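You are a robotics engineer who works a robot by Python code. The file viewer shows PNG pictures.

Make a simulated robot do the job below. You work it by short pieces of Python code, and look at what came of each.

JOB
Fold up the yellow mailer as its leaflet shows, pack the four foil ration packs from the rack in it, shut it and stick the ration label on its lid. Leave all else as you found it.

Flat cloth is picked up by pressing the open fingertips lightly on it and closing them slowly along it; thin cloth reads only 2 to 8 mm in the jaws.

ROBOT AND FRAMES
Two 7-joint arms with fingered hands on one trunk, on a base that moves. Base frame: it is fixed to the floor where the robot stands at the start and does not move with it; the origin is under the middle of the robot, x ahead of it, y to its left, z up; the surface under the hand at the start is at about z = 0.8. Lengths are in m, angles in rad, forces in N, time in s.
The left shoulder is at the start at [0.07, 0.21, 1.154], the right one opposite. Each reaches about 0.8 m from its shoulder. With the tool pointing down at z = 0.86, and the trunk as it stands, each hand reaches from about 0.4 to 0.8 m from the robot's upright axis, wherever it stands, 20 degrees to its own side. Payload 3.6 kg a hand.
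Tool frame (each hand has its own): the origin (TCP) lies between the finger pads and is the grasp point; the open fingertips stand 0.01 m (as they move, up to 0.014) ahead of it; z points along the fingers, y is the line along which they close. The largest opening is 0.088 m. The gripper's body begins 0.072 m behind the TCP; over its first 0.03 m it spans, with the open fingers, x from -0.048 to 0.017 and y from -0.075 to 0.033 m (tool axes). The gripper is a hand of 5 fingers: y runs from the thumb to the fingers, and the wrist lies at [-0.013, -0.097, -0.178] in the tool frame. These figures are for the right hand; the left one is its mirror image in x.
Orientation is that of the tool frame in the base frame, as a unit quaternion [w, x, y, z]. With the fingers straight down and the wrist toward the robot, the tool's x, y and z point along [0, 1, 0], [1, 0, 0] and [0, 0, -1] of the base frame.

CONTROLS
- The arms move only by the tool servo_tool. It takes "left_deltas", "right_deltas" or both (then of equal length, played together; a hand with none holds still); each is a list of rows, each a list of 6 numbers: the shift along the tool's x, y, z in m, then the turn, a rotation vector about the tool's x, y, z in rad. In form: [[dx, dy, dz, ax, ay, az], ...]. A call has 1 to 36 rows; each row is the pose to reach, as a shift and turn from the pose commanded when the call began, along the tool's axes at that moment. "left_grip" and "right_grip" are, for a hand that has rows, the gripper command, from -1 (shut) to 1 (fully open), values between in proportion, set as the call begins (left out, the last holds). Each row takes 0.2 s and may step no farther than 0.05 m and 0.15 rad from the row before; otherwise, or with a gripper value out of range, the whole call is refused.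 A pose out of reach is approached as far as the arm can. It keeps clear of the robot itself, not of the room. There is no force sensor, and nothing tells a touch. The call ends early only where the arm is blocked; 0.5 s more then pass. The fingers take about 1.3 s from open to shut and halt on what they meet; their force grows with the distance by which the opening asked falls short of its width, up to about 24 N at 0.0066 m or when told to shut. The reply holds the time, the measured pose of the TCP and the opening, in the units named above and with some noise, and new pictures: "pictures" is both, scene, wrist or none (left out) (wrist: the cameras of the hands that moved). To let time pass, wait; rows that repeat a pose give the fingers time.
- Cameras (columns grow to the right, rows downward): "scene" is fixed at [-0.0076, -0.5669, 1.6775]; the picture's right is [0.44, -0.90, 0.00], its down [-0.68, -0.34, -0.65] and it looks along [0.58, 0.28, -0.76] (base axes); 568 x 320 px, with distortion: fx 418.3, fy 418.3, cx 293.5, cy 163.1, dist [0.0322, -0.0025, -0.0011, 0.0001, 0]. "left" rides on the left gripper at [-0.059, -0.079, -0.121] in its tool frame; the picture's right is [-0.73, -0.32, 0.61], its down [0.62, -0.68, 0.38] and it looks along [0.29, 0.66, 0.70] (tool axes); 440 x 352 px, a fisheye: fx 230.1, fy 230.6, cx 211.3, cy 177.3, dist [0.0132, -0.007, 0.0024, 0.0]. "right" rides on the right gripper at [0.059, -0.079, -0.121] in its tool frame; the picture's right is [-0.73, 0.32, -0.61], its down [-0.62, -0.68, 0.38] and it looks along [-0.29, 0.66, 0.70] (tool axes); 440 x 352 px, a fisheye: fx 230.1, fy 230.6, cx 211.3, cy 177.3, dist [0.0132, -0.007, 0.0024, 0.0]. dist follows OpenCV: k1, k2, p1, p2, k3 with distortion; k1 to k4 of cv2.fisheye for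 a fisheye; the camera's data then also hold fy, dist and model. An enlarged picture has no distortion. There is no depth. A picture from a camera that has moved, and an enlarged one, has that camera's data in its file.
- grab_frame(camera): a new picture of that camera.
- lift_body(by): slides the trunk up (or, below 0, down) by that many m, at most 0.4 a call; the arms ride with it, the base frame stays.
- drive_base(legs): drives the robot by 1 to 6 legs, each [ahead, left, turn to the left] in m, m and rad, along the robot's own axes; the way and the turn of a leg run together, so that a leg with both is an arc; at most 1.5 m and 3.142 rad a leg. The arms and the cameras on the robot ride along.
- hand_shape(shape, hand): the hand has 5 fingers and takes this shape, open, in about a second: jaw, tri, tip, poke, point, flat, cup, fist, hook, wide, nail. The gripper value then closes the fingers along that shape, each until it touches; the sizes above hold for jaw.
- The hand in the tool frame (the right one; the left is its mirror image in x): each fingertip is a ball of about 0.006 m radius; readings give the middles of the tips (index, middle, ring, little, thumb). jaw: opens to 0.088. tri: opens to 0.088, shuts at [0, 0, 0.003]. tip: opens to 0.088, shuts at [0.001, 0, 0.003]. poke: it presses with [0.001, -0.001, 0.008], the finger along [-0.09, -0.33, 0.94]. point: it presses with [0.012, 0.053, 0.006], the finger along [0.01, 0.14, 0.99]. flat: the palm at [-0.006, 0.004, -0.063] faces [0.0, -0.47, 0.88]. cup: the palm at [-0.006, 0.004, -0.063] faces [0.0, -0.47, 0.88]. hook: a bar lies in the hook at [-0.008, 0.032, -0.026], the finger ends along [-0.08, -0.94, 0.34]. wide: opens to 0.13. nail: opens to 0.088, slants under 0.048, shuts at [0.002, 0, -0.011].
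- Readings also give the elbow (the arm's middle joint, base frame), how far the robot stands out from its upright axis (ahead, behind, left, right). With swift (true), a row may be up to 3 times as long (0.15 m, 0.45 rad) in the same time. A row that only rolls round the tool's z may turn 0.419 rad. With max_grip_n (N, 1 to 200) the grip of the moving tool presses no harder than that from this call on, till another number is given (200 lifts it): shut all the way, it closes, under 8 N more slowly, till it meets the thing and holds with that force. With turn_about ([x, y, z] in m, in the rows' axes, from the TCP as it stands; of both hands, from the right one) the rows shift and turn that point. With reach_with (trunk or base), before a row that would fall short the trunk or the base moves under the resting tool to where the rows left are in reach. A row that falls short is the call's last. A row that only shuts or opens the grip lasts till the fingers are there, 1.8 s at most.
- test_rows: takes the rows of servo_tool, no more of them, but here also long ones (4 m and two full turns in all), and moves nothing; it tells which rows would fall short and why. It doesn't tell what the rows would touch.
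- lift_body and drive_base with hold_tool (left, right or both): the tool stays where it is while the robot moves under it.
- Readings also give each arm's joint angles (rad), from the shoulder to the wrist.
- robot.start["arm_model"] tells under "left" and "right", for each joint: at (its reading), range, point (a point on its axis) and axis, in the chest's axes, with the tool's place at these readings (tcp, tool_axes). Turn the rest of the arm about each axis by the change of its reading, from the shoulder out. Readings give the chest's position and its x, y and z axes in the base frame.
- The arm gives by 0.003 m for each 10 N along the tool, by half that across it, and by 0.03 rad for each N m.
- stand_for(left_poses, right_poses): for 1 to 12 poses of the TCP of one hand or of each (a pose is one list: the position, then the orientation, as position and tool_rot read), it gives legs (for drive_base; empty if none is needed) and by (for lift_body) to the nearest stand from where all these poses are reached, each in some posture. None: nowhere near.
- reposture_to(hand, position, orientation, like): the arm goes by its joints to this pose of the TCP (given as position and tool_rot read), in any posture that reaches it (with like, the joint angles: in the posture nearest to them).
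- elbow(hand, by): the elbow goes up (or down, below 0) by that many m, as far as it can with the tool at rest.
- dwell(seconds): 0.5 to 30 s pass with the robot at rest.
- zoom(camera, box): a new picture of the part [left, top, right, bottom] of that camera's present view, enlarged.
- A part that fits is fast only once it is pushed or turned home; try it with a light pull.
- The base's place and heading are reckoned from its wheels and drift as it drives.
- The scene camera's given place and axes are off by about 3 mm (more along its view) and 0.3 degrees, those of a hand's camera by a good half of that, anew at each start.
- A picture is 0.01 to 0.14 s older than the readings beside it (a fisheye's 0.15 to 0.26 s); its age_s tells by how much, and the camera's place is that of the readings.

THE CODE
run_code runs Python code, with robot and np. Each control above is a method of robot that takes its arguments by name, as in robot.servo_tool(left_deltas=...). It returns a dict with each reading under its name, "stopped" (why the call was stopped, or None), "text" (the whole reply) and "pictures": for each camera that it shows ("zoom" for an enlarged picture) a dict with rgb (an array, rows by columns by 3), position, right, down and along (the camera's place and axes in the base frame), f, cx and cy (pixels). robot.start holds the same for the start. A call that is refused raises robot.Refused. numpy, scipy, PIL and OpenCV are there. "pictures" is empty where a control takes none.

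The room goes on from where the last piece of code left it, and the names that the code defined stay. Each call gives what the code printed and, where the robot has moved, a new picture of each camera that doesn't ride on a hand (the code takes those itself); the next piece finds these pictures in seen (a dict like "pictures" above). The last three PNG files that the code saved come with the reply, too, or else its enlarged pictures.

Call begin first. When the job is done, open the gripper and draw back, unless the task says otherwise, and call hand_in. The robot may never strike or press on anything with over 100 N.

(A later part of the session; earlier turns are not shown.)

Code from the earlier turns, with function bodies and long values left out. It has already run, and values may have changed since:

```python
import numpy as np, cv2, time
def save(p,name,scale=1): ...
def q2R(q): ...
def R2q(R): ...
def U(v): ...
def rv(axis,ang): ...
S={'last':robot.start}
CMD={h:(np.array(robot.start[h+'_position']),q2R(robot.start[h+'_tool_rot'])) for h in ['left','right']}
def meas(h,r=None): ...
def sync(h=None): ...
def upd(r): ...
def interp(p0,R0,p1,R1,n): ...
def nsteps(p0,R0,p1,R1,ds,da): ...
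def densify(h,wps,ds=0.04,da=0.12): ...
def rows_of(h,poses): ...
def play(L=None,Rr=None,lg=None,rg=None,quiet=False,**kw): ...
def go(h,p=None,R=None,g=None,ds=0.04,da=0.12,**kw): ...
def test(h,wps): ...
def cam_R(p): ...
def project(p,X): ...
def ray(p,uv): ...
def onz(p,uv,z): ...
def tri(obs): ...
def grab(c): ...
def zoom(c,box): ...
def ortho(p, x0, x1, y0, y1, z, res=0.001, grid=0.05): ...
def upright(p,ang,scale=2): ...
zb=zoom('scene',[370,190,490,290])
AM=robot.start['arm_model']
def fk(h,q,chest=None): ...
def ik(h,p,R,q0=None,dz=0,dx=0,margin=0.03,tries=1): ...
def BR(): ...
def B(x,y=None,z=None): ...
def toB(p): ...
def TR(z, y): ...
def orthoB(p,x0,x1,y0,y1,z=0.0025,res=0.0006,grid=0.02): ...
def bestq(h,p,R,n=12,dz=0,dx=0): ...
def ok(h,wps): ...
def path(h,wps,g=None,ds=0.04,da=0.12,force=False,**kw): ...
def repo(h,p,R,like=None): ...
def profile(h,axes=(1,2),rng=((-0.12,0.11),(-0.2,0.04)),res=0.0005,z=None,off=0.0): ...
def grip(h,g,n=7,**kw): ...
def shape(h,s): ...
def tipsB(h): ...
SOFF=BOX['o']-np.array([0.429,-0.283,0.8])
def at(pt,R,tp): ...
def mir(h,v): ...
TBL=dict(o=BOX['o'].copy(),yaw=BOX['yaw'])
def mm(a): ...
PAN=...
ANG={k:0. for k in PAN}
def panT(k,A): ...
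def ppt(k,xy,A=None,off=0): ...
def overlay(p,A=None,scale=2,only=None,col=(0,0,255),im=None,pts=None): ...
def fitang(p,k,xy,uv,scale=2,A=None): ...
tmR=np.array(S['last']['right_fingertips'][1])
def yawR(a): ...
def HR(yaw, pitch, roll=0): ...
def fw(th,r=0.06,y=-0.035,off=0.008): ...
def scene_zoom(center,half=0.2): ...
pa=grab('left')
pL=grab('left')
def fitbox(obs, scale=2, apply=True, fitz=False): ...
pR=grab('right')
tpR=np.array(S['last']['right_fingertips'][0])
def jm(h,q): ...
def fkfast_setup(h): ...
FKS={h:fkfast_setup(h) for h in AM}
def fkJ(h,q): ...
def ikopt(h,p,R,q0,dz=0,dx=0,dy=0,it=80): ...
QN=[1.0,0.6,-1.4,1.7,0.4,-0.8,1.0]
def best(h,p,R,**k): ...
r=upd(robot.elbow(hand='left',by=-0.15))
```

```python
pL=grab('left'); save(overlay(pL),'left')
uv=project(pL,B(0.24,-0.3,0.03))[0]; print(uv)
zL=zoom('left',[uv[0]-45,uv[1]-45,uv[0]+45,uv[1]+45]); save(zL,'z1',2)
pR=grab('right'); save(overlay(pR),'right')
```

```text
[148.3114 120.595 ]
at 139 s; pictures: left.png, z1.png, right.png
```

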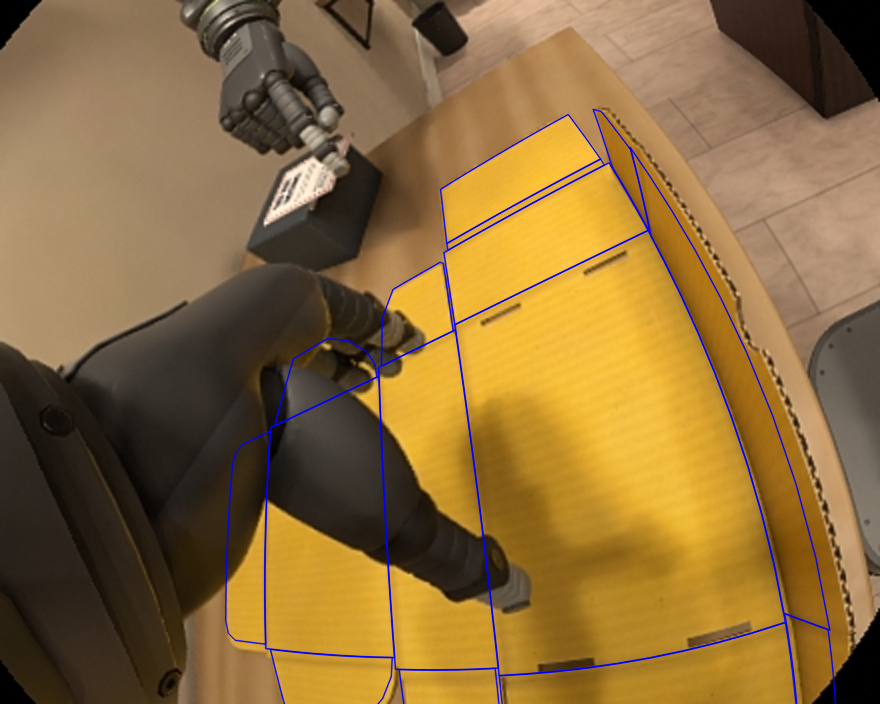

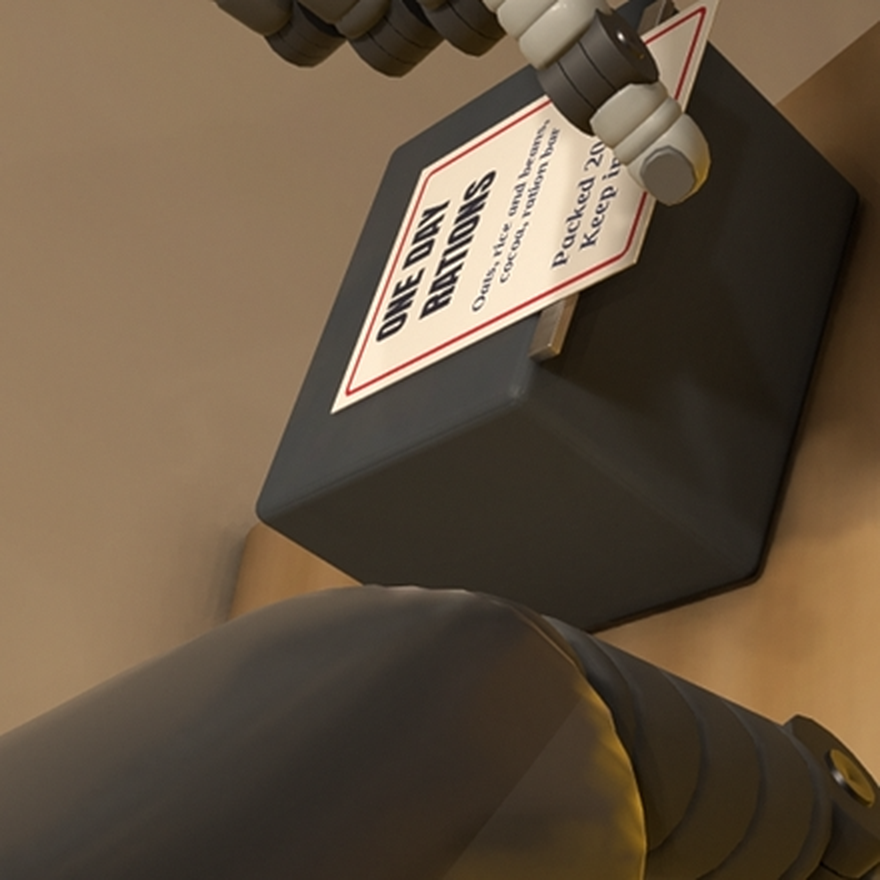

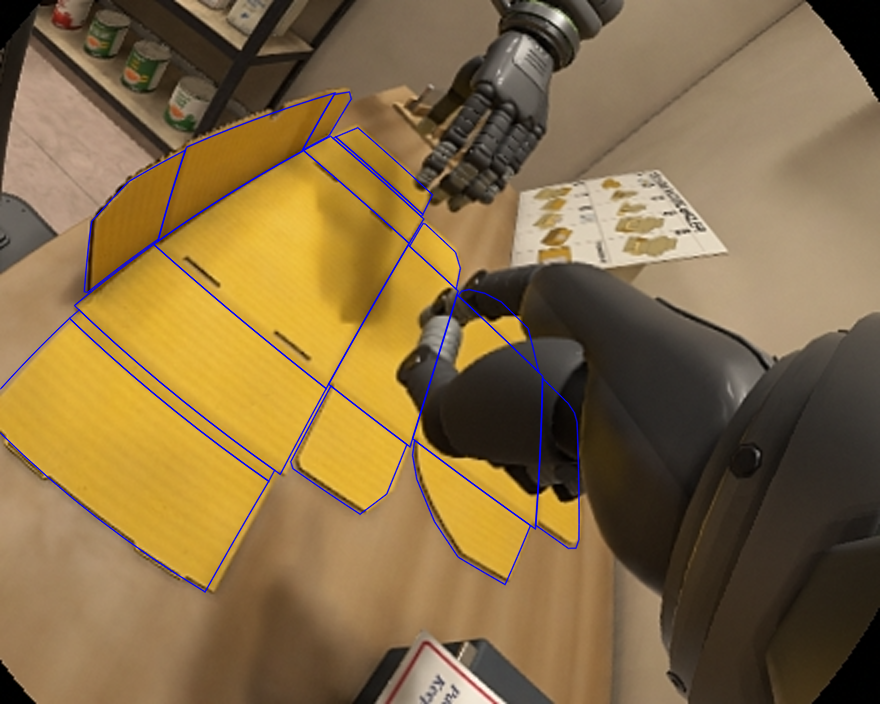

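```python
def px(uv,s=2): return (np.array(uv,float)+0.5)/s-0.5
zb2=dict(zb); zb2['position']=zb['position']+SOFF
LAB={}
for n,a,b in [('TL',(547,146),(331,413)),('TR',(714,294),(423,170)),('BL',(320,318),(637,264)),('BR',(488,478),(720,-5)),('sBL',(552,76),(257,515)),('sFL',(343,230),(525,400)),('sBR',(812,300),(393,150)),('bFL',(311,328),(757,582)),('bFR',(552,565),(862,197))]:
    X,e=tri([(zb2,px(a)),(zL,px(b))]); LAB[n]=X; print(n,X,toB(X),np.round(e,4))
fitbox([(pL,(-40,-109,3),(605,263)),(pL,(40,-109,3),(502,314)),(pL,(-40,109,3),(719,635)),(pL,(40,109,3),(566,665)),(pR,(-40,-109,3),(202,271)),(pR,(40,-109,3),(292,345)),(pR,(68,-270,3),(214,591))])
```

```text
TL [ 0.6025 -0.6008  0.8725] [ 0.2462 -0.2979  0.0725] [0.0007 0.0007]
TR [ 0.5672 -0.6678  0.8731] [ 0.2205 -0.3691  0.0731] [0.0006 0.0006]
BL [ 0.4997 -0.5491  0.8718] [ 0.1373 -0.2608  0.0718] [0.0008 0.0008]
BR [ 0.4665 -0.6167  0.8721] [ 0.1137 -0.3324  0.0721] [0.0009 0.0009]
sBL [ 0.6357 -0.5947  0.8697] [ 0.2782 -0.2873  0.0697] [0.0007 0.0007]
sFL [ 0.539  -0.5456  0.8685] [ 0.1757 -0.2519  0.0685] [0.0005 0.0005]
sBR [ 0.5817 -0.6988  0.8711] [ 0.2392 -0.3979  0.0711] [0.0011 0.0011]
bFL [ 0.5413 -0.5461  0.796 ] [ 0.1781 -0.2522 -0.004 ] [0. 0.]
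bFR [ 0.4866 -0.6506  0.7976] [ 0.1383 -0.3632 -0.0024] [0.0004 0.0004]
shift mm [-1.9  3.1  0. ] deg 1.02 res [-0.7  0.4 -4.2  2.3  0.8 -3.8 -2.5 -1.3 -1.8 -2.1  0.4 -0.8  0.1 -4.2]
at 139 s; pictures: none, as the robot has not moved
```

```python
tmL=mir('right',tmR)
print('robot in box',toB(S['last']['chest position']))
poses=[('left',B(-0.08,0,0.05),HR(0,20)),('left',B(-0.08,0,0.14),HR(0,20)),('left',B(0.02,0.02,0.01),HR(-70,0)),
 ('right',at([0.135,-0.09,0.012],HR(80,10),tmR),HR(80,10)),('right',at([0.085,-0.09,0.06],HR(90,0),tpR),HR(90,0)),('right',B(0,-0.11,0.03),HR(90,0))]
for dx in [0,0.05]:
  for dy in [0,-0.07,-0.14]:
    for dz in [0,0.07]:
        o=[best(h,p,R,dx=dx,dy=dy,dz=dz,it=40) for h,p,R in poses]
        print(dx,dy,dz,[round(a[2],2) if a[1]<0.002 else -round(a[1],3) for a in o])
```

```text
robot in box [-0.4705  0.0104  0.374 ]
0 0 0 [np.float64(0.25), np.float64(0.06), np.float64(0.8), np.float64(0.52), np.float64(0.48), np.float64(0.62)]
0 0 0.07 [np.float64(0.37), np.float64(0.21), np.float64(0.78), np.float64(0.16), np.float64(0.5), np.float64(0.68)]
0 -0.07 0 [np.float64(0.18), np.float64(-0.004), np.float64(0.82), np.float64(0.62), np.float64(0.5), np.float64(0.67)]
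0 -0.07 0.07 [np.float64(0.37), np.float64(0.13), np.float64(0.76), np.float64(0.41), np.float64(0.55), np.float64(0.73)]
0 -0.14 0 [np.float64(0.08), np.float64(-0.053), np.float64(0.81), np.float64(0.57), np.float64(0.49), np.float64(0.73)]
0 -0.14 0.07 [np.float64(0.29), np.float64(0.03), np.float64(0.81), np.float64(0.32), np.float64(0.55), np.float64(0.75)]
0.05 0 0 [np.float64(0.23), np.float64(0.06), np.float64(0.66), np.float64(0.64), np.float64(0.47), np.float64(0.67)]
0.05 0 0.07 [np.float64(0.4), np.float64(0.19), np.float64(0.83), np.float64(0.63), np.float64(0.52), np.float64(0.77)]
0.05 -0.07 0 [np.float64(0.08), np.float64(-0.064), np.float64(0.61), np.float64(0.61), np.float64(0.53), np.float64(0.7)]
0.05 -0.07 0.07 [np.float64(0.28), np.float64(0.02), np.float64(0.77), np.float64(0.67), np.float64(0.58), np.float64(0.73)]
0.05 -0.14 0 [np.float64(-0.013), np.float64(-0.116), np.float64(0.62), np.float64(0.68), np.float64(0.62), np.float64(0.75)]
0.05 -0.14 0.07 [np.float64(0.2), np.float64(-0.044), np.float64(0.75), np.float64(0.67), np.float64(0.62), np.float64(0.72)]
at 139 s; pictures: none, as the robot has not moved
```

```python
go('right',B(0.0,-0.25,0.2),HR(70,10))
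r=upd(robot.lift_body(by=0.04)); 
r=upd(robot.drive_base(legs=[[-0.06,0,0]])); sync(); print(r['robot x, y, heading'])
RP=HR(0,15)
q=best('left',B(-0.10,-0.005,0.15),RP); print(q)
repo('left',B(-0.10,-0.005,0.15),RP,q[0])
shape('right','flat'); tmR=np.array(S['last']['right_fingertips'][1]); print(S['last']['right_fingertips'])
pL=grab('left'); pR=grab('right')
save(overlay(pL),'left'); save(overlay(pR),'right')
```

```text
right at [ 0.3689 -0.518   1.001 ] err [ 0.0007 -0.0014  0.001 ] rot err [-0.001  0.003  0.004] open 0.0001 t 142.7
[-0.1308, -0.1921, -0.15]
(array([ 1.9942, -0.0464, -2.3558,  2.1838,  0.7391, -1.3527,  2.5526]), np.float64(3.941536438834432e-16), np.float64(0.061044028246944215), array([-0.1693,  0.1793,  0.523 ]))
left None [-0.0998 -0.0036  0.1496] [1.937, 0.017, -2.318, 2.194, 0.7, -1.407, 2.494]
[[0.0095, 0.0786, -0.0177], [-0.0086, 0.0852, -0.0126], [-0.0265, 0.0755, -0.0142], [-0.0475, 0.0547, -0.0218], [0.0354, 0.0472, -0.039]]
at 150 s; pictures: scene, left.png, right.png
```

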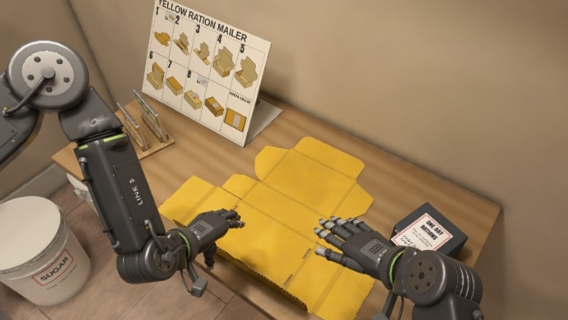

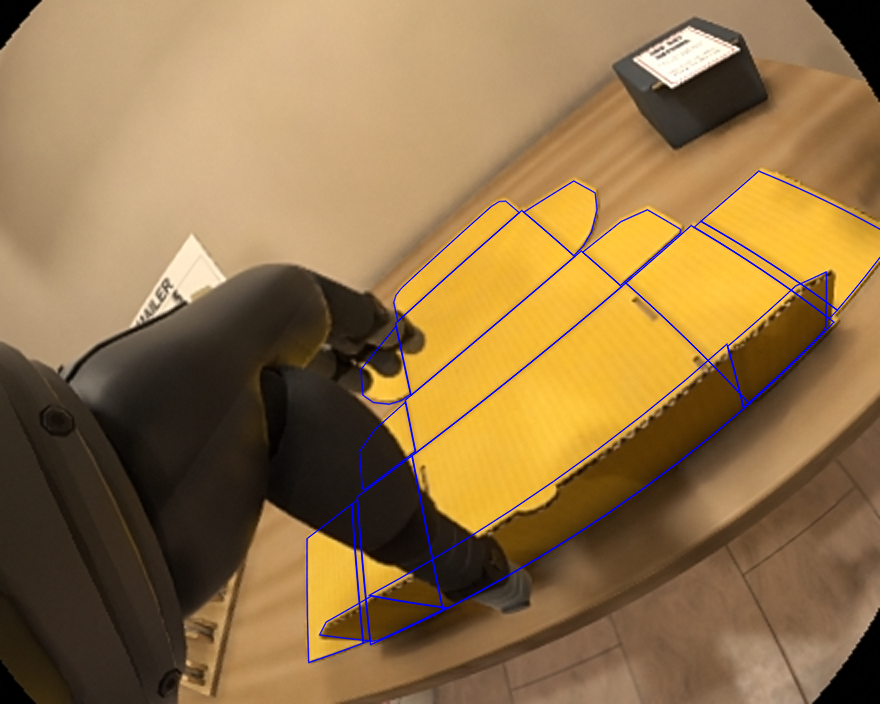

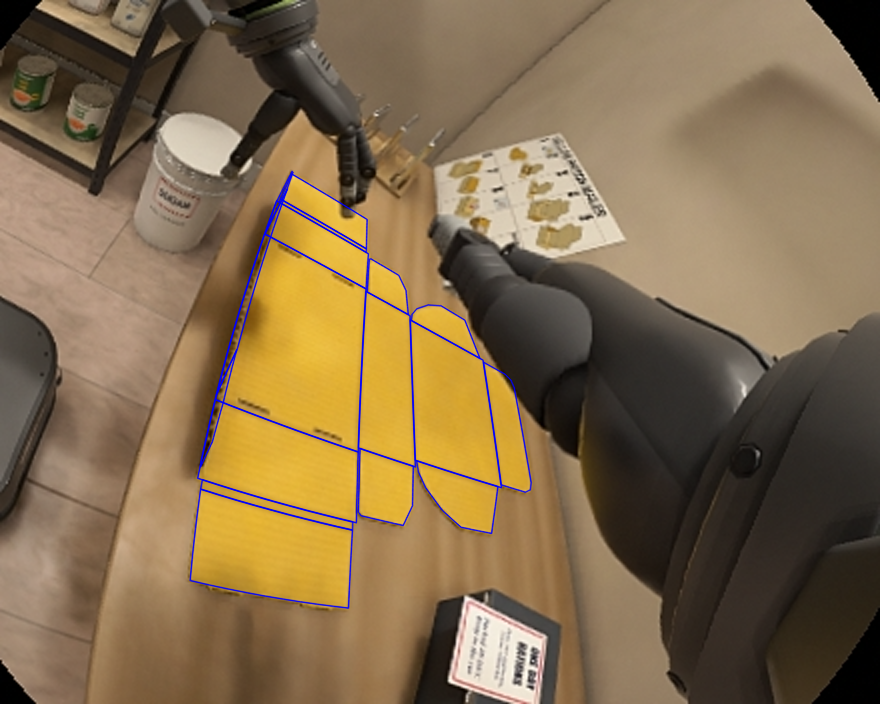

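```python
QLOW=[-0.25,-0.05,-0.7,2.1,-0.8,-1.1,0.6]
def best(h,p,R,**k):
    o=[ikopt(h,p,R,q,**k) for q in [S['last'][h+'_joint angles'],QN,QLOW,[0.8,0.6,-1.0,1.3,1.8,-1.0,-1.2],[0.5,0.5,-0.6,1.6,-1.0,-0.8,1.5]]]
    o.sort(key=lambda a:(a[1]>0.002,-a[2] if a[1]<=0.002 else a[1])); return o[0]
RP=HR(0,20)
for p in [(-0.10,0,0.15),(-0.085,0,0.05),(-0.16,0,0.05),(-0.15,0,0.13)]:
    print(p,ikopt('left',B(p),RP,QLOW))
q=ikopt('left',B(-0.10,0,0.15),RP,QLOW)[0]
repo('left',B(-0.10,0,0.15),RP,q)
print(test('left',[(B(p),RP) for p in [(-0.085,0,0.05),(-0.16,0,0.05),(-0.15,0,0.13)]]))
```

```text
(-0.1, 0, 0.15) (array([-0.1138, -0.2572, -0.642 ,  2.2065, -0.7329, -1.3093,  0.3555]), np.float64(2.3521380698665965e-16), np.float64(0.10443871392906812), array([-0.4697,  0.1268,  0.1251]))
(-0.085, 0, 0.05) (array([-0.0837, -0.0532, -0.661 ,  1.9539, -0.7037, -1.1144,  0.6899]), np.float64(2.3516072694467104e-16), np.float64(0.2993612440864768), array([-0.4605,  0.1872,  0.1119]))
(-0.16, 0, 0.05) (array([-0.3318, -0.0483, -0.7292,  2.1112, -0.8732, -1.0748,  0.7036]), np.float64(3.823963694178926e-16), np.float64(0.3389174399628547), array([-0.5368,  0.1895,  0.1223]))
(-0.15, 0, 0.13) (array([-0.3071, -0.2091, -0.7304,  2.2828, -0.8425, -1.2267,  0.4167]), np.float64(2.8760948339910816e-16), np.float64(0.18698650249131465), array([-0.5281,  0.1407,  0.1294]))
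left None [-0.0998  0.0012  0.1502] [2.016, -0.11, -2.417, 2.222, 0.684, -1.417, 2.669]
left hand would fall short: row 2, 3 (row 2: joint 3, 6 at its end (1 is at the shoulder); short by 0.075 m and 0.017 rad; the last pose is in reach with the trunk moved by -0.05 m; with reach_with the robot looks for a place from which the rows are in reach)
left fingertips at the last pose, as now bent (base frame): [[0.296, -0.261, 0.945], [0.298, -0.247, 0.943], [0.299, -0.233, 0.947], [0.293, -0.219, 0.961], [0.202, -0.245, 0.912]]
at 153 s; pictures: scene
```

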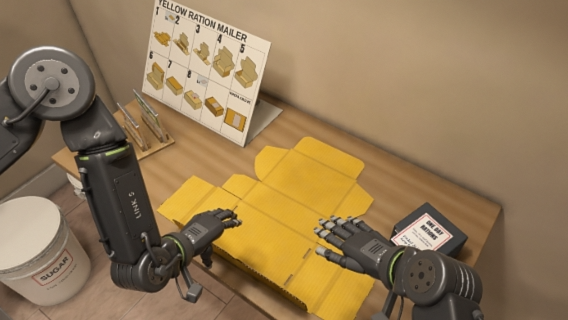

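```python
for h in AM: FKS[h][5][1,0]=0.1   # keep the upper arm off the trunk
poses=[('left',B(-0.085,0,0.05),HR(0,20)),('left',B(-0.16,0,0.05),HR(0,20)),('left',B(-0.15,0,0.13),HR(0,20)),('left',B(-0.055,0.02,0.01),HR(-70,0)),
 ('right',at([0.06,-0.09,0.012],HR(80,10),tmR),HR(80,10)),('right',at([0.06,-0.2,0.012],HR(80,10),tmR),HR(80,10)),('right',at([0.01,-0.09,0.06],HR(90,0),tpR),HR(90,0))]
for dx in [0,-0.06,-0.12]:
  for dy in [0,-0.08]:
    for dz in [-0.08,0,0.08]:
        o=[best(h,p,R,dx=dx,dy=dy,dz=dz,it=40) for h,p,R in poses]
        print(dx,dy,dz,[float(round(a[2],2) if a[1]<0.002 else -round(a[1],3)) for a in o])
```

```text
0 0 -0.08 [-0.024, -0.03, -0.06, 0.73, 0.58, 0.3, 0.49]
0 0 0 [0.08, 0.1, -0.03, 0.84, 0.53, -0.003, 0.54]
0 0 0.08 [0.22, 0.22, 0.1, 0.84, -0.018, -0.042, 0.52]
0 -0.08 -0.08 [-0.006, 0.01, -0.041, 0.69, 0.59, 0.5, 0.53]
0 -0.08 0 [0.18, 0.2, 0.01, 0.8, 0.66, 0.44, 0.59]
0 -0.08 0.08 [0.35, 0.35, 0.2, 0.82, -0.014, -0.025, 0.59]
-0.06 0 -0.08 [-0.011, -0.027, -0.012, 0.72, 0.24, -0.022, 0.27]
-0.06 0 0 [0.09, 0.08, -0.026, 0.84, -0.028, -0.054, 0.25]
-0.06 0 0.08 [0.26, 0.22, 0.08, 0.73, -0.066, -0.09, -0.023]
-0.06 -0.08 -0.08 [0.01, -0.005, -0.006, 0.73, 0.41, -0.005, 0.34]
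-0.06 -0.08 0 [0.2, 0.18, -0.006, 0.83, -0.03, -0.035, 0.31]
-0.06 -0.08 0.08 [0.39, 0.35, 0.18, 0.76, -0.063, -0.073, -0.031]
-0.12 0 -0.08 [0.08, -0.018, 0.03, 0.67, -0.053, -0.073, -0.031]
-0.12 0 0 [0.16, 0.08, -0.014, 0.68, -0.08, -0.098, -0.045]
-0.12 0 0.08 [0.35, 0.24, 0.09, -0.045, -0.116, -0.136, -0.074]
-0.12 -0.08 -0.08 [0.16, -0.007, 0.06, 0.66, -0.057, -0.06, -0.068]
-0.12 -0.08 0 [0.26, 0.18, -0.003, 0.69, -0.08, -0.076, -0.087]
-0.12 -0.08 0.08 [0.46, 0.37, 0.19, 0.52, -0.11, -0.125, -0.098]
at 153 s; pictures: none, as the robot has not moved
```

```python
print(onz(pa,[px((822,95)),px((722,18)),px((878,85))],0.0))
print(S['last']['robot x, y, heading'],S['last']['stands out'])
```

```text
[[-0.5125 -1.021   0.    ]
 [-0.5978 -1.5818  0.    ]
 [-0.6927 -0.9434  0.    ]]
[-0.1308, -0.1921, -0.15] [0.551, 0.267, 0.268, 0.564]
at 153 s; pictures: none, as the robot has not moved
```

```python
r=upd(robot.lift_body(by=0.04)); 
r=upd(robot.drive_base(legs=[[0.02,-0.10,0]])); sync(); print(r['robot x, y, heading'])
q=best('left',B(-0.10,0.0,0.15),RP); print(q)
repo('left',B(-0.10,0.0,0.15),RP,q[0])
print(test('left',[(B(p),RP) for p in [(-0.085,0,0.05),(-0.16,0,0.05),(-0.15,0,0.13)]]))
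go('right',B(-0.03,-0.28,0.2),HR(70,10))
pL=grab('left'); pR=grab('right')
save(overlay(pL),'left'); save(overlay(pR),'right')
```

```text
[-0.1278, -0.2917, -0.148]
(array([-0.0797,  0.3207, -0.6184,  2.3836, -0.4277, -1.3582,  0.6935]), np.float64(1.5700924586837752e-16), np.float64(0.05555295936703186), array([-0.4378,  0.2002,  0.1579]))
left None [-0.1005  0.0008  0.1501] [-0.094, 0.295, -0.609, 2.384, -0.436, -1.349, 0.665]
every row is in reach
left fingertips at the last pose, as now bent (base frame): [[0.296, -0.261, 0.945], [0.298, -0.247, 0.943], [0.299, -0.233, 0.947], [0.293, -0.219, 0.961], [0.202, -0.245, 0.912]]
right at [ 0.3322 -0.5403  1.0004] err [-0.0026  0.0025  0.0004] rot err [-0.002 -0.001  0.001] open 0.0 t 163.8
at 164 s; pictures: scene, left.png, right.png
```

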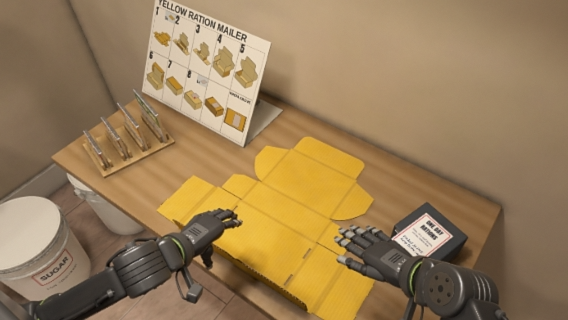

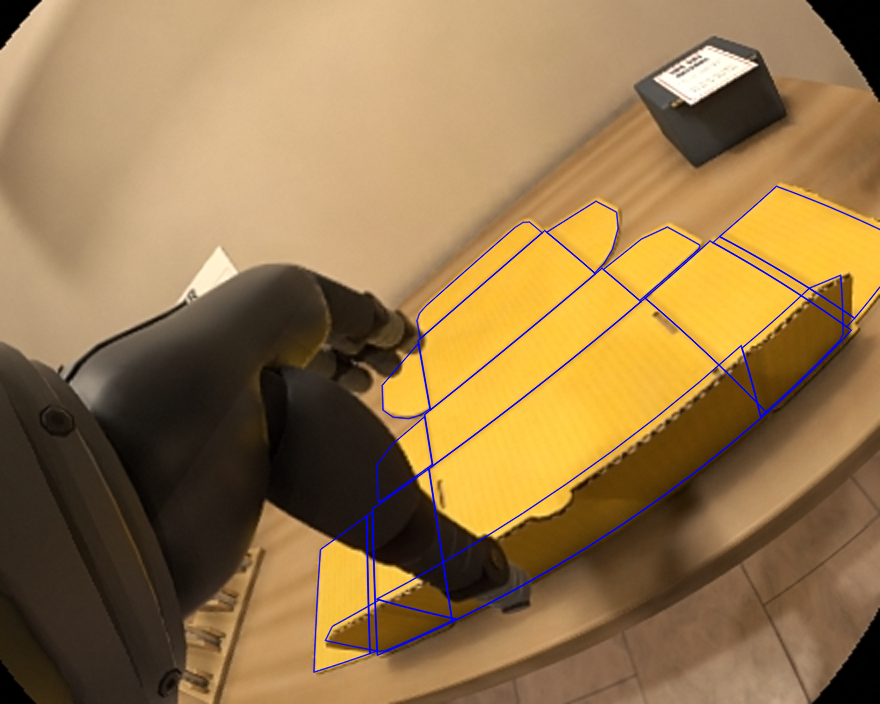

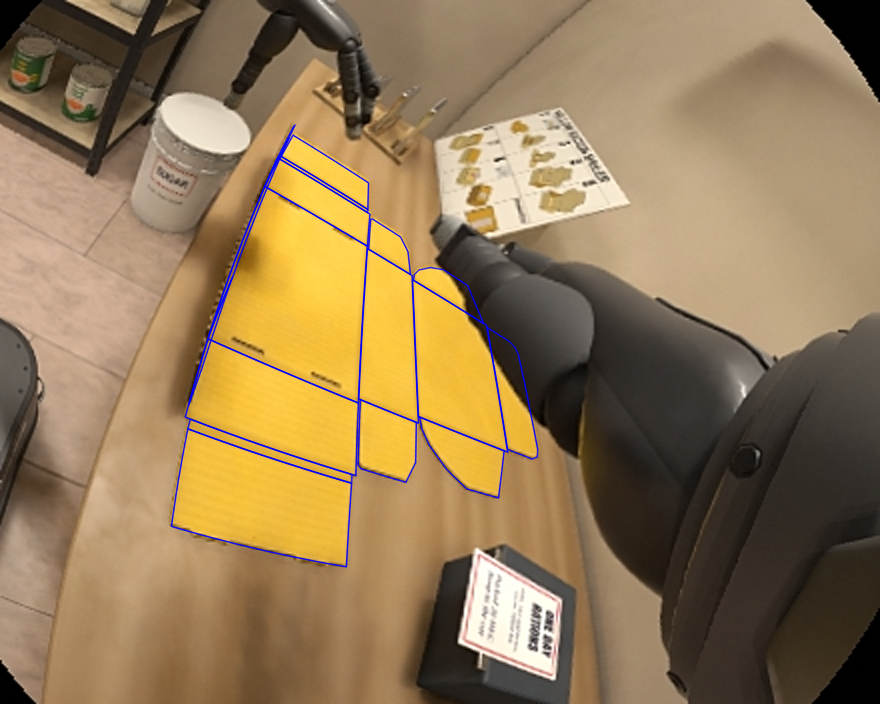

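```python
ANG['F']=79
RP=HR(0,16)
path('left',[(B(-0.098,0,0.11),HR(0,20)),(B(-0.085,0,0.050),RP)],g=0.0)
grip('left',-1,n=8,max_grip_n=15)
print(tipsB('left'))
path('left',[(B(-0.087,0,0.06),RP),(B(-0.11,0.004,0.085),HR(0,18)),(B(-0.15,0.01,0.11),HR(0,20))],ds=0.01)
print(tipsB('left'))
pL=grab('left'); pR=grab('right'); save(pL,'left',2); save(pR,'right',2)
```

```text
left at [ 0.3152 -0.2546  0.8472] err [ 0.0013  0.0036 -0.0028] rot err [0.003 0.001 0.001] open 0.0416 t 167.6
left at [ 0.3157 -0.2547  0.8469] err [ 0.0018  0.0035 -0.0031] rot err [ 0.003  0.    -0.002] open 0.0003 t 170.8
[[-0.0808 -0.0036  0.0441]
 [-0.0805  0.0122  0.0448]
 [-0.0819  0.0263  0.0458]
 [-0.0869  0.0389  0.0563]
 [-0.09    0.0031  0.0414]]
left at [ 0.2499 -0.2397  0.9109] err [-0.0006  0.0008  0.0009] rot err [ 0.005  0.004 -0.002] open 0.0003 t 173.6
[[-0.1466  0.0043  0.1079]
 [-0.1475  0.0192  0.109 ]
 [-0.1508  0.0345  0.111 ]
 [-0.1532  0.0469  0.1206]
 [-0.1568  0.01    0.105 ]]
at 174 s; pictures: scene, left.png, right.png
```

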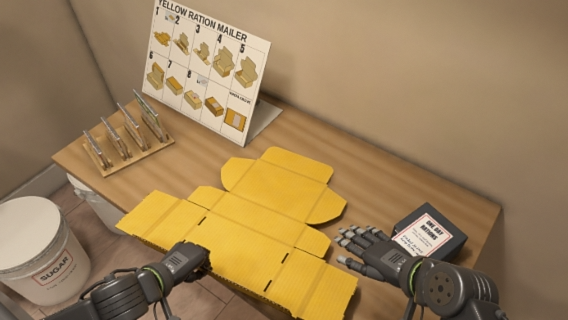

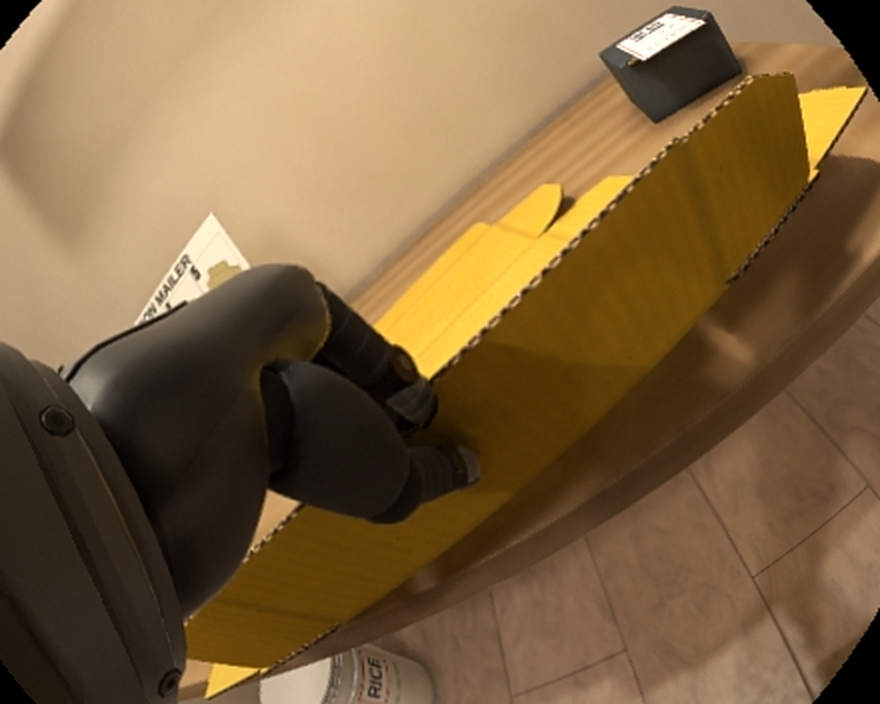

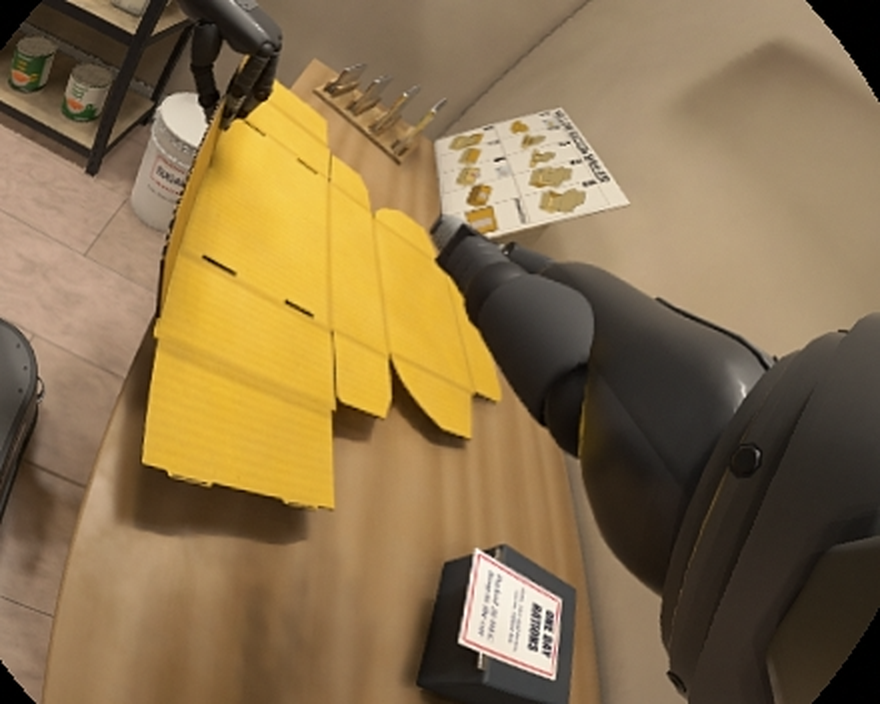

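```python
path('left',[(B(-0.15,0.012,0.14),HR(0,22))],ds=0.01)
pR=grab('right'); save(pR,'right',2)
z=scene_zoom(B(0.08,-0.12,0.02),0.2); save(z,'z1',2)
```

```text
left at [ 0.2492 -0.2383  0.9391] err [-0.0016  0.0002 -0.0009] rot err [ 0.005  0.004 -0.005] open 0.0003 t 174.9
at 175 s; pictures: scene, right.png, z1.png
```

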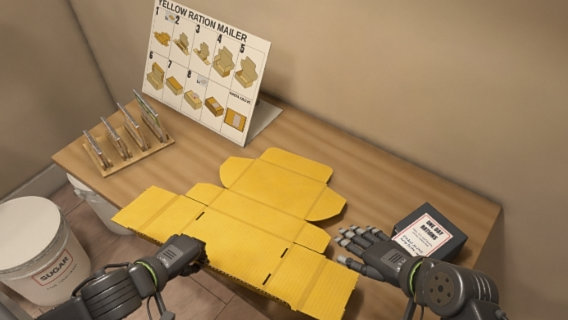

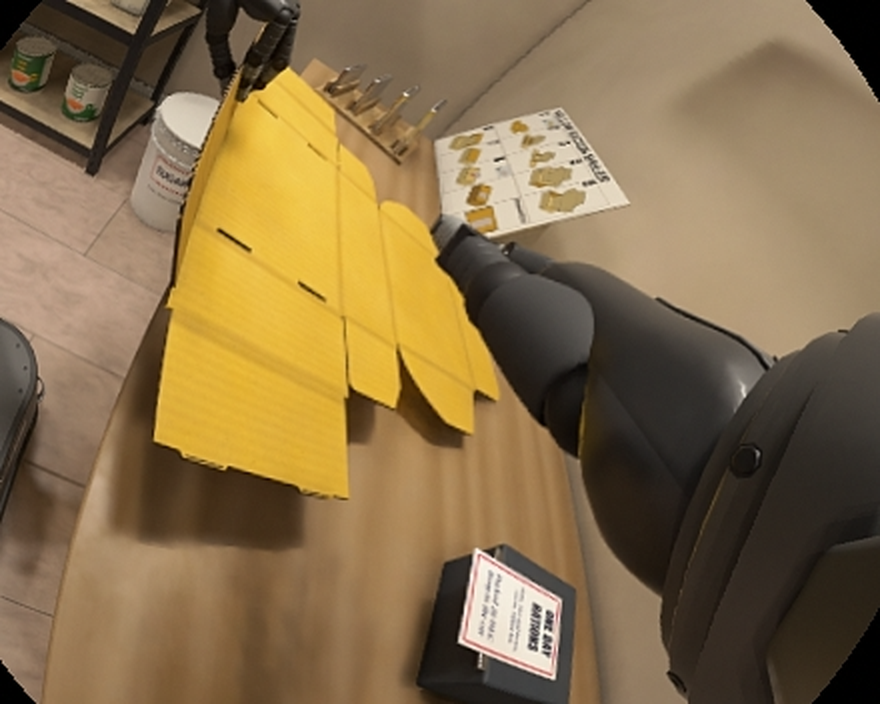

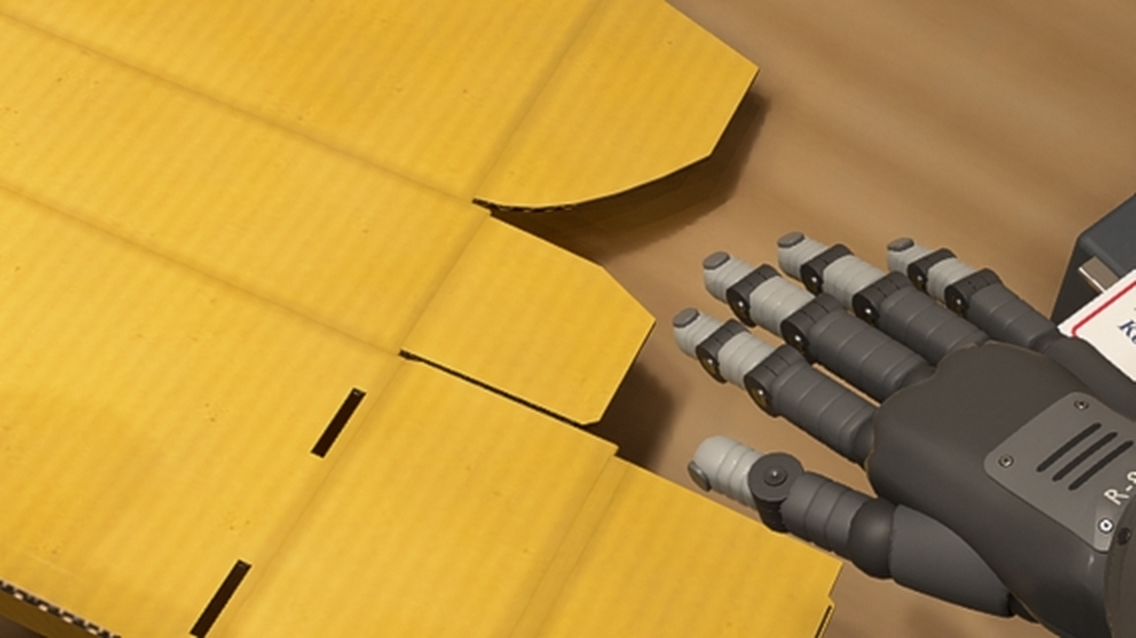

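```python
for n,a,b in [('ear',(655,320),(396,407)),('Kcrease',(402,353),(345,318)),('lidcrease',(474,201),(398,345)),('side',(841,562),(349,499)),('dust',(758,68),(472,434)),('slot',(338,423),(312,291))]:
    X,e=tri([(z,px(a)),(pR,px(b))]); print(n,toB(X),np.round(e,4))
print('label BL',toB(onz(pR,px((474,549)),0.872)),toB(LAB['BL']),'BR',toB(onz(pR,px((458,644)),0.872)),toB(LAB['BR']))
print('scene label BL',toB(onz(z,px((1058,325)),0.872)))
print('right tips',toB(onz(z,px((716,265)),tipsB('right')[1][2]+0.8)),tipsB('right')[1])
```

```text
ear [ 0.072  -0.1533  0.0629] [0.0004 0.0004]
Kcrease [ 0.0157 -0.0912  0.0663] [0.0005 0.0005]
lidcrease [ 0.0848 -0.075   0.0513] [0.0006 0.0006]
side [ 0.0238 -0.2455  0.0741] [0.0001 0.0001]
dust [ 0.1994 -0.1242  0.0315] [0.0027 0.0027]
slot [-0.0212 -0.0907  0.0756] [0.0001 0.0001]
label BL [[ 0.1371 -0.2616  0.072 ]] [ 0.1345 -0.2664  0.0718] BR [[ 0.1128 -0.3342  0.072 ]] [ 0.1097 -0.3375  0.0721]
scene label BL [[ 0.1374 -0.2665  0.072 ]]
right tips [[ 0.004  -0.1977  0.2312]] [ 0.0044 -0.2017  0.2312]
at 175 s; pictures: none, as the robot has not moved
```

```python
from scipy.optimize import brentq
def chain(p0,p1,L,bulge,k=0.8):
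    d=np.linalg.norm(p1-p0); u=(p1-p0)/d; v=U(bulge-u*(bulge@u))
    def pl(a):
        an=np.array([0,a,a*(1+k)]); return np.vstack([[0,0],np.cumsum(np.c_[np.cos(an),-np.sin(an)]*np.array(L)[:,None],0)])
    f=lambda a:np.linalg.norm(pl(a)[-1])-d
    a=0 if f(0)<=0 else (1.9 if f(1.9)>0 else brentq(f,0,1.9))
    P=pl(a); t=np.arctan2(P[-1,1],P[-1,0]); P=P@np.array([[np.cos(t),-np.sin(t)],[np.sin(t),np.cos(t)]])*d/np.linalg.norm(P[-1])
    return p0+P[:,:1]*u+P[:,1:]*v
def hand_spheres(h,tips):
    tips=mir(h,np.array(tips)); out=[]
    def cap(a,b,r0,r1,n,name):
        for t in np.linspace(0,1,n): out.append((np.array(a)*(1-t)+np.array(b)*t,r0*(1-t)+r1*t,name))
    for i,(x,nm) in enumerate(zip([-0.007,0.009,0.025,0.039],['index','middle','ring','little'])):
        m=np.array([x,0.0255-0.003*(i==3),-0.066-0.003*(i==3)]); s=[1,1.08,1.0,0.85][i]
        P=chain(m,tips[i],[0.037*s,0.0225*s,0.014*s],np.array([0,0.9,0.1+0.6*(tips[i][2]<-0.03)]))
        cap(P[0],P[1],0.009,0.007,5,nm);cap(P[1],P[2],0.007,0.0065,4,nm);cap(P[2],P[3],0.0065,0.0062,3,nm)
        cap([0.013+(x-0.016)*0.6,-0.036,-0.104],m-[0,0.006,0.003],0.017,0.011,7,'palm')
    P=chain(np.array([-0.004,-0.022,-0.0785]),tips[4],[0.0385,0.03,0.017],np.array([-0.2,-1,0.3]))
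    cap(P[0],P[1],0.013,0.011,5,'thumb');cap(P[1],P[2],0.008,0.007,4,'thumb');cap(P[2],P[3],0.007,0.0065,3,'thumb')
    cap([0.013,-0.053,-0.121],[0.013,-0.097,-0.178],0.033,0.046,5,'wrist')
    cap([-0.061,-0.085,-0.127],[-0.063,-0.088,-0.130],0.017,0.017,2,'cam'); cap([-0.05,-0.085,-0.135],[-0.02,-0.07,-0.14],0.008,0.008,4,'cam')
    return mir(h,np.array([o[0] for o in out])),np.array([o[1] for o in out]),np.array([o[2] for o in out])
def dpoly(X,P):
    # distance of points X to a planar polygon P (convex)
    n=U(np.cross(P[1]-P[0],P[2]-P[1])); dn=(X-P[0])@n; Q=X-dn[:,None]*n; ins=np.ones(len(X),bool); de=np.full(len(X),9.)
    for a,b in zip(P,np.roll(P,-1,0)):
        ins&=np.cross(b-a,Q-a)@n>=-1e-9; t=np.clip((X-a)@(b-a)/((b-a)@(b-a)),0,1); de=np.minimum(de,np.linalg.norm(X-a-t[:,None]*(b-a),axis=1))
    return np.where(ins,np.abs(dn),de)
def obst():
    L=LAB; sFR=L['sBR']+L['sFL']-L['sBL']; dn=np.array([0,0,-0.07])
    return {'label':np.array([L['TL'],L['TR'],L['BR'],L['BL']]),'standF':np.array([L['sFL'],sFR,sFR+dn,L['sFL']+dn]),'standL':np.array([L['sFL'],L['sBL'],L['sBL']+dn,L['sFL']+dn]),'standT':np.array([L['sFL'],L['sBL'],L['sBR'],sFR]),**OBS}
OBS={}
def toT(p): return (np.array(p)-TBL['o'])@rv([0,0,1],TBL['yaw'])
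def clear(h,p,R,tips=None,A=None,panels=True,lim=0.012):
    C,r,nm=hand_spheres(h,S['last'][h+'_fingertips'] if tips is None else tips); W=C@R.T+p; out={}
    T=toT(W); d=np.hypot(np.maximum(-0.148-T[:,0],0),np.maximum(T[:,2],0))+np.minimum(T[:,2],0)*(T[:,0]>-0.148)-r; out['table']=d
    for k,P in obst().items(): out[k]=dpoly(W,P)-r
    if panels:
        for k in PAN: out[k]=dpoly(W,B(ppt(k,PAN[k][2],{**ANG,**(A or {})})))-r-0.0015
    return ' '.join('%s:%s%d'%(k,nm[d.argmin()],round(d.min()*1000)) for k,d in out.items() if d.min()<lim)
for ty,tz,pt in [(-0.18,0.03,-5),(-0.15,0.025,0),(-0.12,0.02,5),(-0.075,0.012,10)]:
    R=HR(88,pt); p=at([0.078,ty,tz],R,tmR); C,r,nm=hand_spheres('right',S['last']['right_fingertips']); W=toB(C@R.T+p)
    print(ty,clear('right',p,R,panels=False,lim=0.03),'cam',W[nm=='cam'][0],'thumb',W[nm=='thumb'][-1],best('right',p,R)[1:3])
```

```text
-0.18 table:middle27 cam [ 0.0029 -0.3371  0.1588] thumb [ 0.034  -0.2137  0.0606] (np.float64(1.63084969712107e-14), np.float64(0.3982002104216138))
-0.15 table:middle22 cam [ 0.0025 -0.3177  0.1394] thumb [ 0.0339 -0.1862  0.0524] (np.float64(1.6536370418119678e-12), np.float64(0.3826917280891051))
-0.12 table:middle18 cam [ 0.0022 -0.297   0.1191] thumb [ 0.0338 -0.1584  0.044 ] (np.float64(0.0005668354131336515), np.float64(0.16005565059834165))
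-0.075 table:middle10 cam [ 0.0019 -0.2599  0.0951] thumb [ 0.0338 -0.1154  0.0324] (np.float64(0.014117050617113816), np.float64(0.0))
at 175 s; pictures: none, as the robot has not moved
```

```python
go('left',B(-0.167,0.012,0.14),HR(0,24),ds=0.01)
W=[(at([0.06,ty,tz],HR(86,pt),tmR),HR(86,pt)) for ty,tz,pt in [(-0.2,0.10,-5),(-0.185,0.028,-5),(-0.15,0.022,0),(-0.12,0.018,5),(-0.075,0.014,10)]]
print(test('right',W))
path('right',W[:2])
pR=grab('right'); save(pR,'right',2)
z=scene_zoom(B(0.05,-0.12,0.02),0.2); save(z,'z1',2)
```

```text
left at [ 0.2349 -0.2369  0.941 ] err [ 0.001  -0.0004  0.001 ] rot err [ 0.004  0.002 -0.005] open 0.0003 t 175.9
every row is in reach
right fingertips at the last pose, as now bent (base frame): [[0.431, -0.35, 0.821], [0.451, -0.345, 0.819], [0.468, -0.356, 0.822], [0.482, -0.379, 0.828], [0.4, -0.381, 0.835]]
right at [ 0.4111 -0.538   0.8258] err [0.0003 0.0041 0.0029] rot err [ 0.001  0.002 -0.   ] open 0.0 t 177.8
at 178 s; pictures: scene, right.png, z1.png
```

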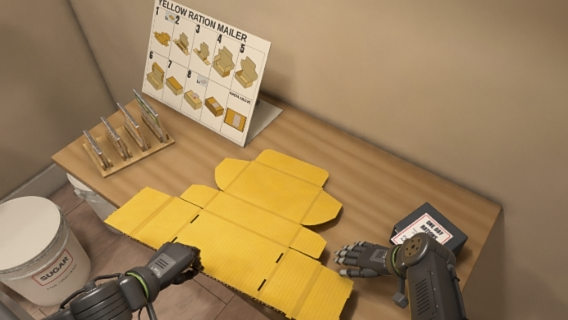

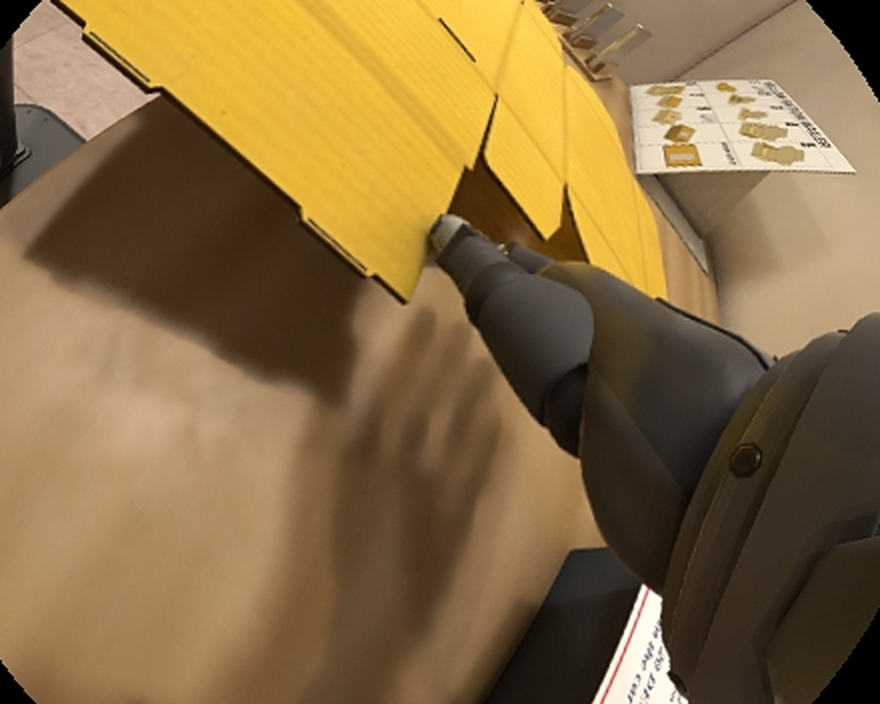

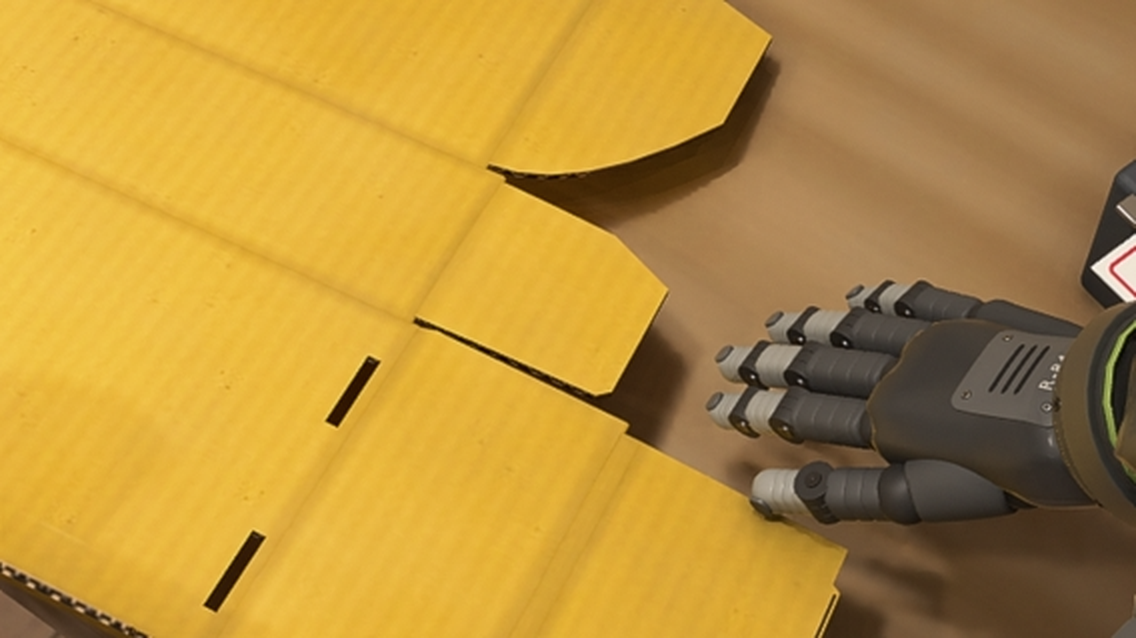

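```python
for n,a,b in [('ear',(668,290),(546,240)),('ear2',(612,390),(484,155)),('Kcrease',(415,320),(497,97)),('lidcrease',(489,166),(567,186)),('side',(846,550),(407,302)),('slot',(352,391),(458,39))]:
    X,e=tri([(z,px(a)),(pR,px(b))]); print(n,toB(X),np.round(e,4))
print(tipsB('right'))
```

```text
ear [ 0.066  -0.1475  0.0456] [0.0004 0.0004]
ear2 [ 0.0153 -0.154   0.0595] [0.0012 0.0012]
Kcrease [ 0.0062 -0.0848  0.0546] [0.0007 0.0007]
lidcrease [ 0.0781 -0.0684  0.0389] [0.0006 0.0006]
side [ 0.0144 -0.2415  0.0519] [0.0016 0.0016]
slot [-0.031  -0.0851  0.065 ] [0.0007 0.0007]
[[ 0.0418 -0.1831  0.0388]
 [ 0.0608 -0.1774  0.0342]
 [ 0.0786 -0.1841  0.0385]
 [ 0.0963 -0.2035  0.0497]
 [ 0.0147 -0.213   0.0616]]
at 178 s; pictures: none, as the robot has not moved
```

```python
W=[(at([0.07,ty,tz],HR(89,pt),tmR),HR(89,pt)) for ty,tz,pt in [(-0.18,0.025,-2),(-0.15,0.016,3),(-0.12,0.012,8),(-0.058,0.012,12)]]
for p,R in W: print(clear('right',p,R,panels=False,lim=0.03))
print(test('right',W))
```

```text
table:middle22
table:middle13
table:middle10
table:middle10
right hand would fall short: row 4 (row 4: the arm is stretched; short by 0.063 m and 0.07 rad; the last pose is in reach with the trunk moved by -0.15 m; with reach_with the robot looks for a place from which the rows are in reach)
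right fingertips at the last pose, as now bent (base frame): [[0.443, -0.335, 0.819], [0.462, -0.329, 0.817], [0.48, -0.339, 0.82], [0.495, -0.362, 0.825], [0.413, -0.369, 0.832]]
at 178 s; pictures: scene
```

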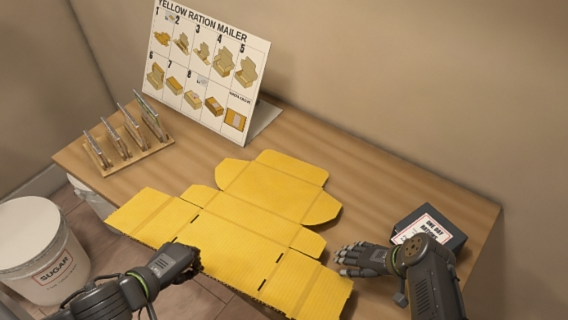

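```python
path('right',W[:3],ds=0.012)
print(S['last']['left_joint angles'],S['last']['right_joint angles'])
r=upd(robot.lift_body(by=-0.035,hold_tool='both')); print(r['stopped'],r['left_joint angles'],r['right_joint angles'])
for h in ['left','right']: print(meas(h)[0]-CMD[h][0])
R=HR(86,10); w=[(at([0.068,-0.060,0.012],R,tmR),R)]
if ok('right',w): path('right',w,ds=0.01)
pR=grab('right'); save(pR,'right',2)
z=scene_zoom(B(0.05,-0.12,0.02),0.2); save(z,'z1',2)
```

```text
right at [ 0.432  -0.4822  0.7922] err [-0.0014 -0.0055  0.0045] rot err [-0.025  0.005 -0.   ] open 0.0 t 180.0
[-0.428, 0.332, -0.616, 2.508, -0.682, -1.141, 0.726] [1.012, 0.12, -1.182, 0.223, 1.977, -1.176, -1.855]
None [-0.417, 0.337, -0.621, 2.512, -0.677, -1.154, 0.726] [1.004, 0.166, -1.22, 0.321, 1.997, -1.154, -1.803]
[ 0.0018  0.0003 -0.0005]
[-0.0011 -0.0053  0.0046]
right at [ 0.4335 -0.4205  0.7875] err [-0.0011 -0.0057  0.0027] rot err [-0.022 -0.001  0.001] open 0.0 t 182.9
at 183 s; pictures: scene, right.png, z1.png
```

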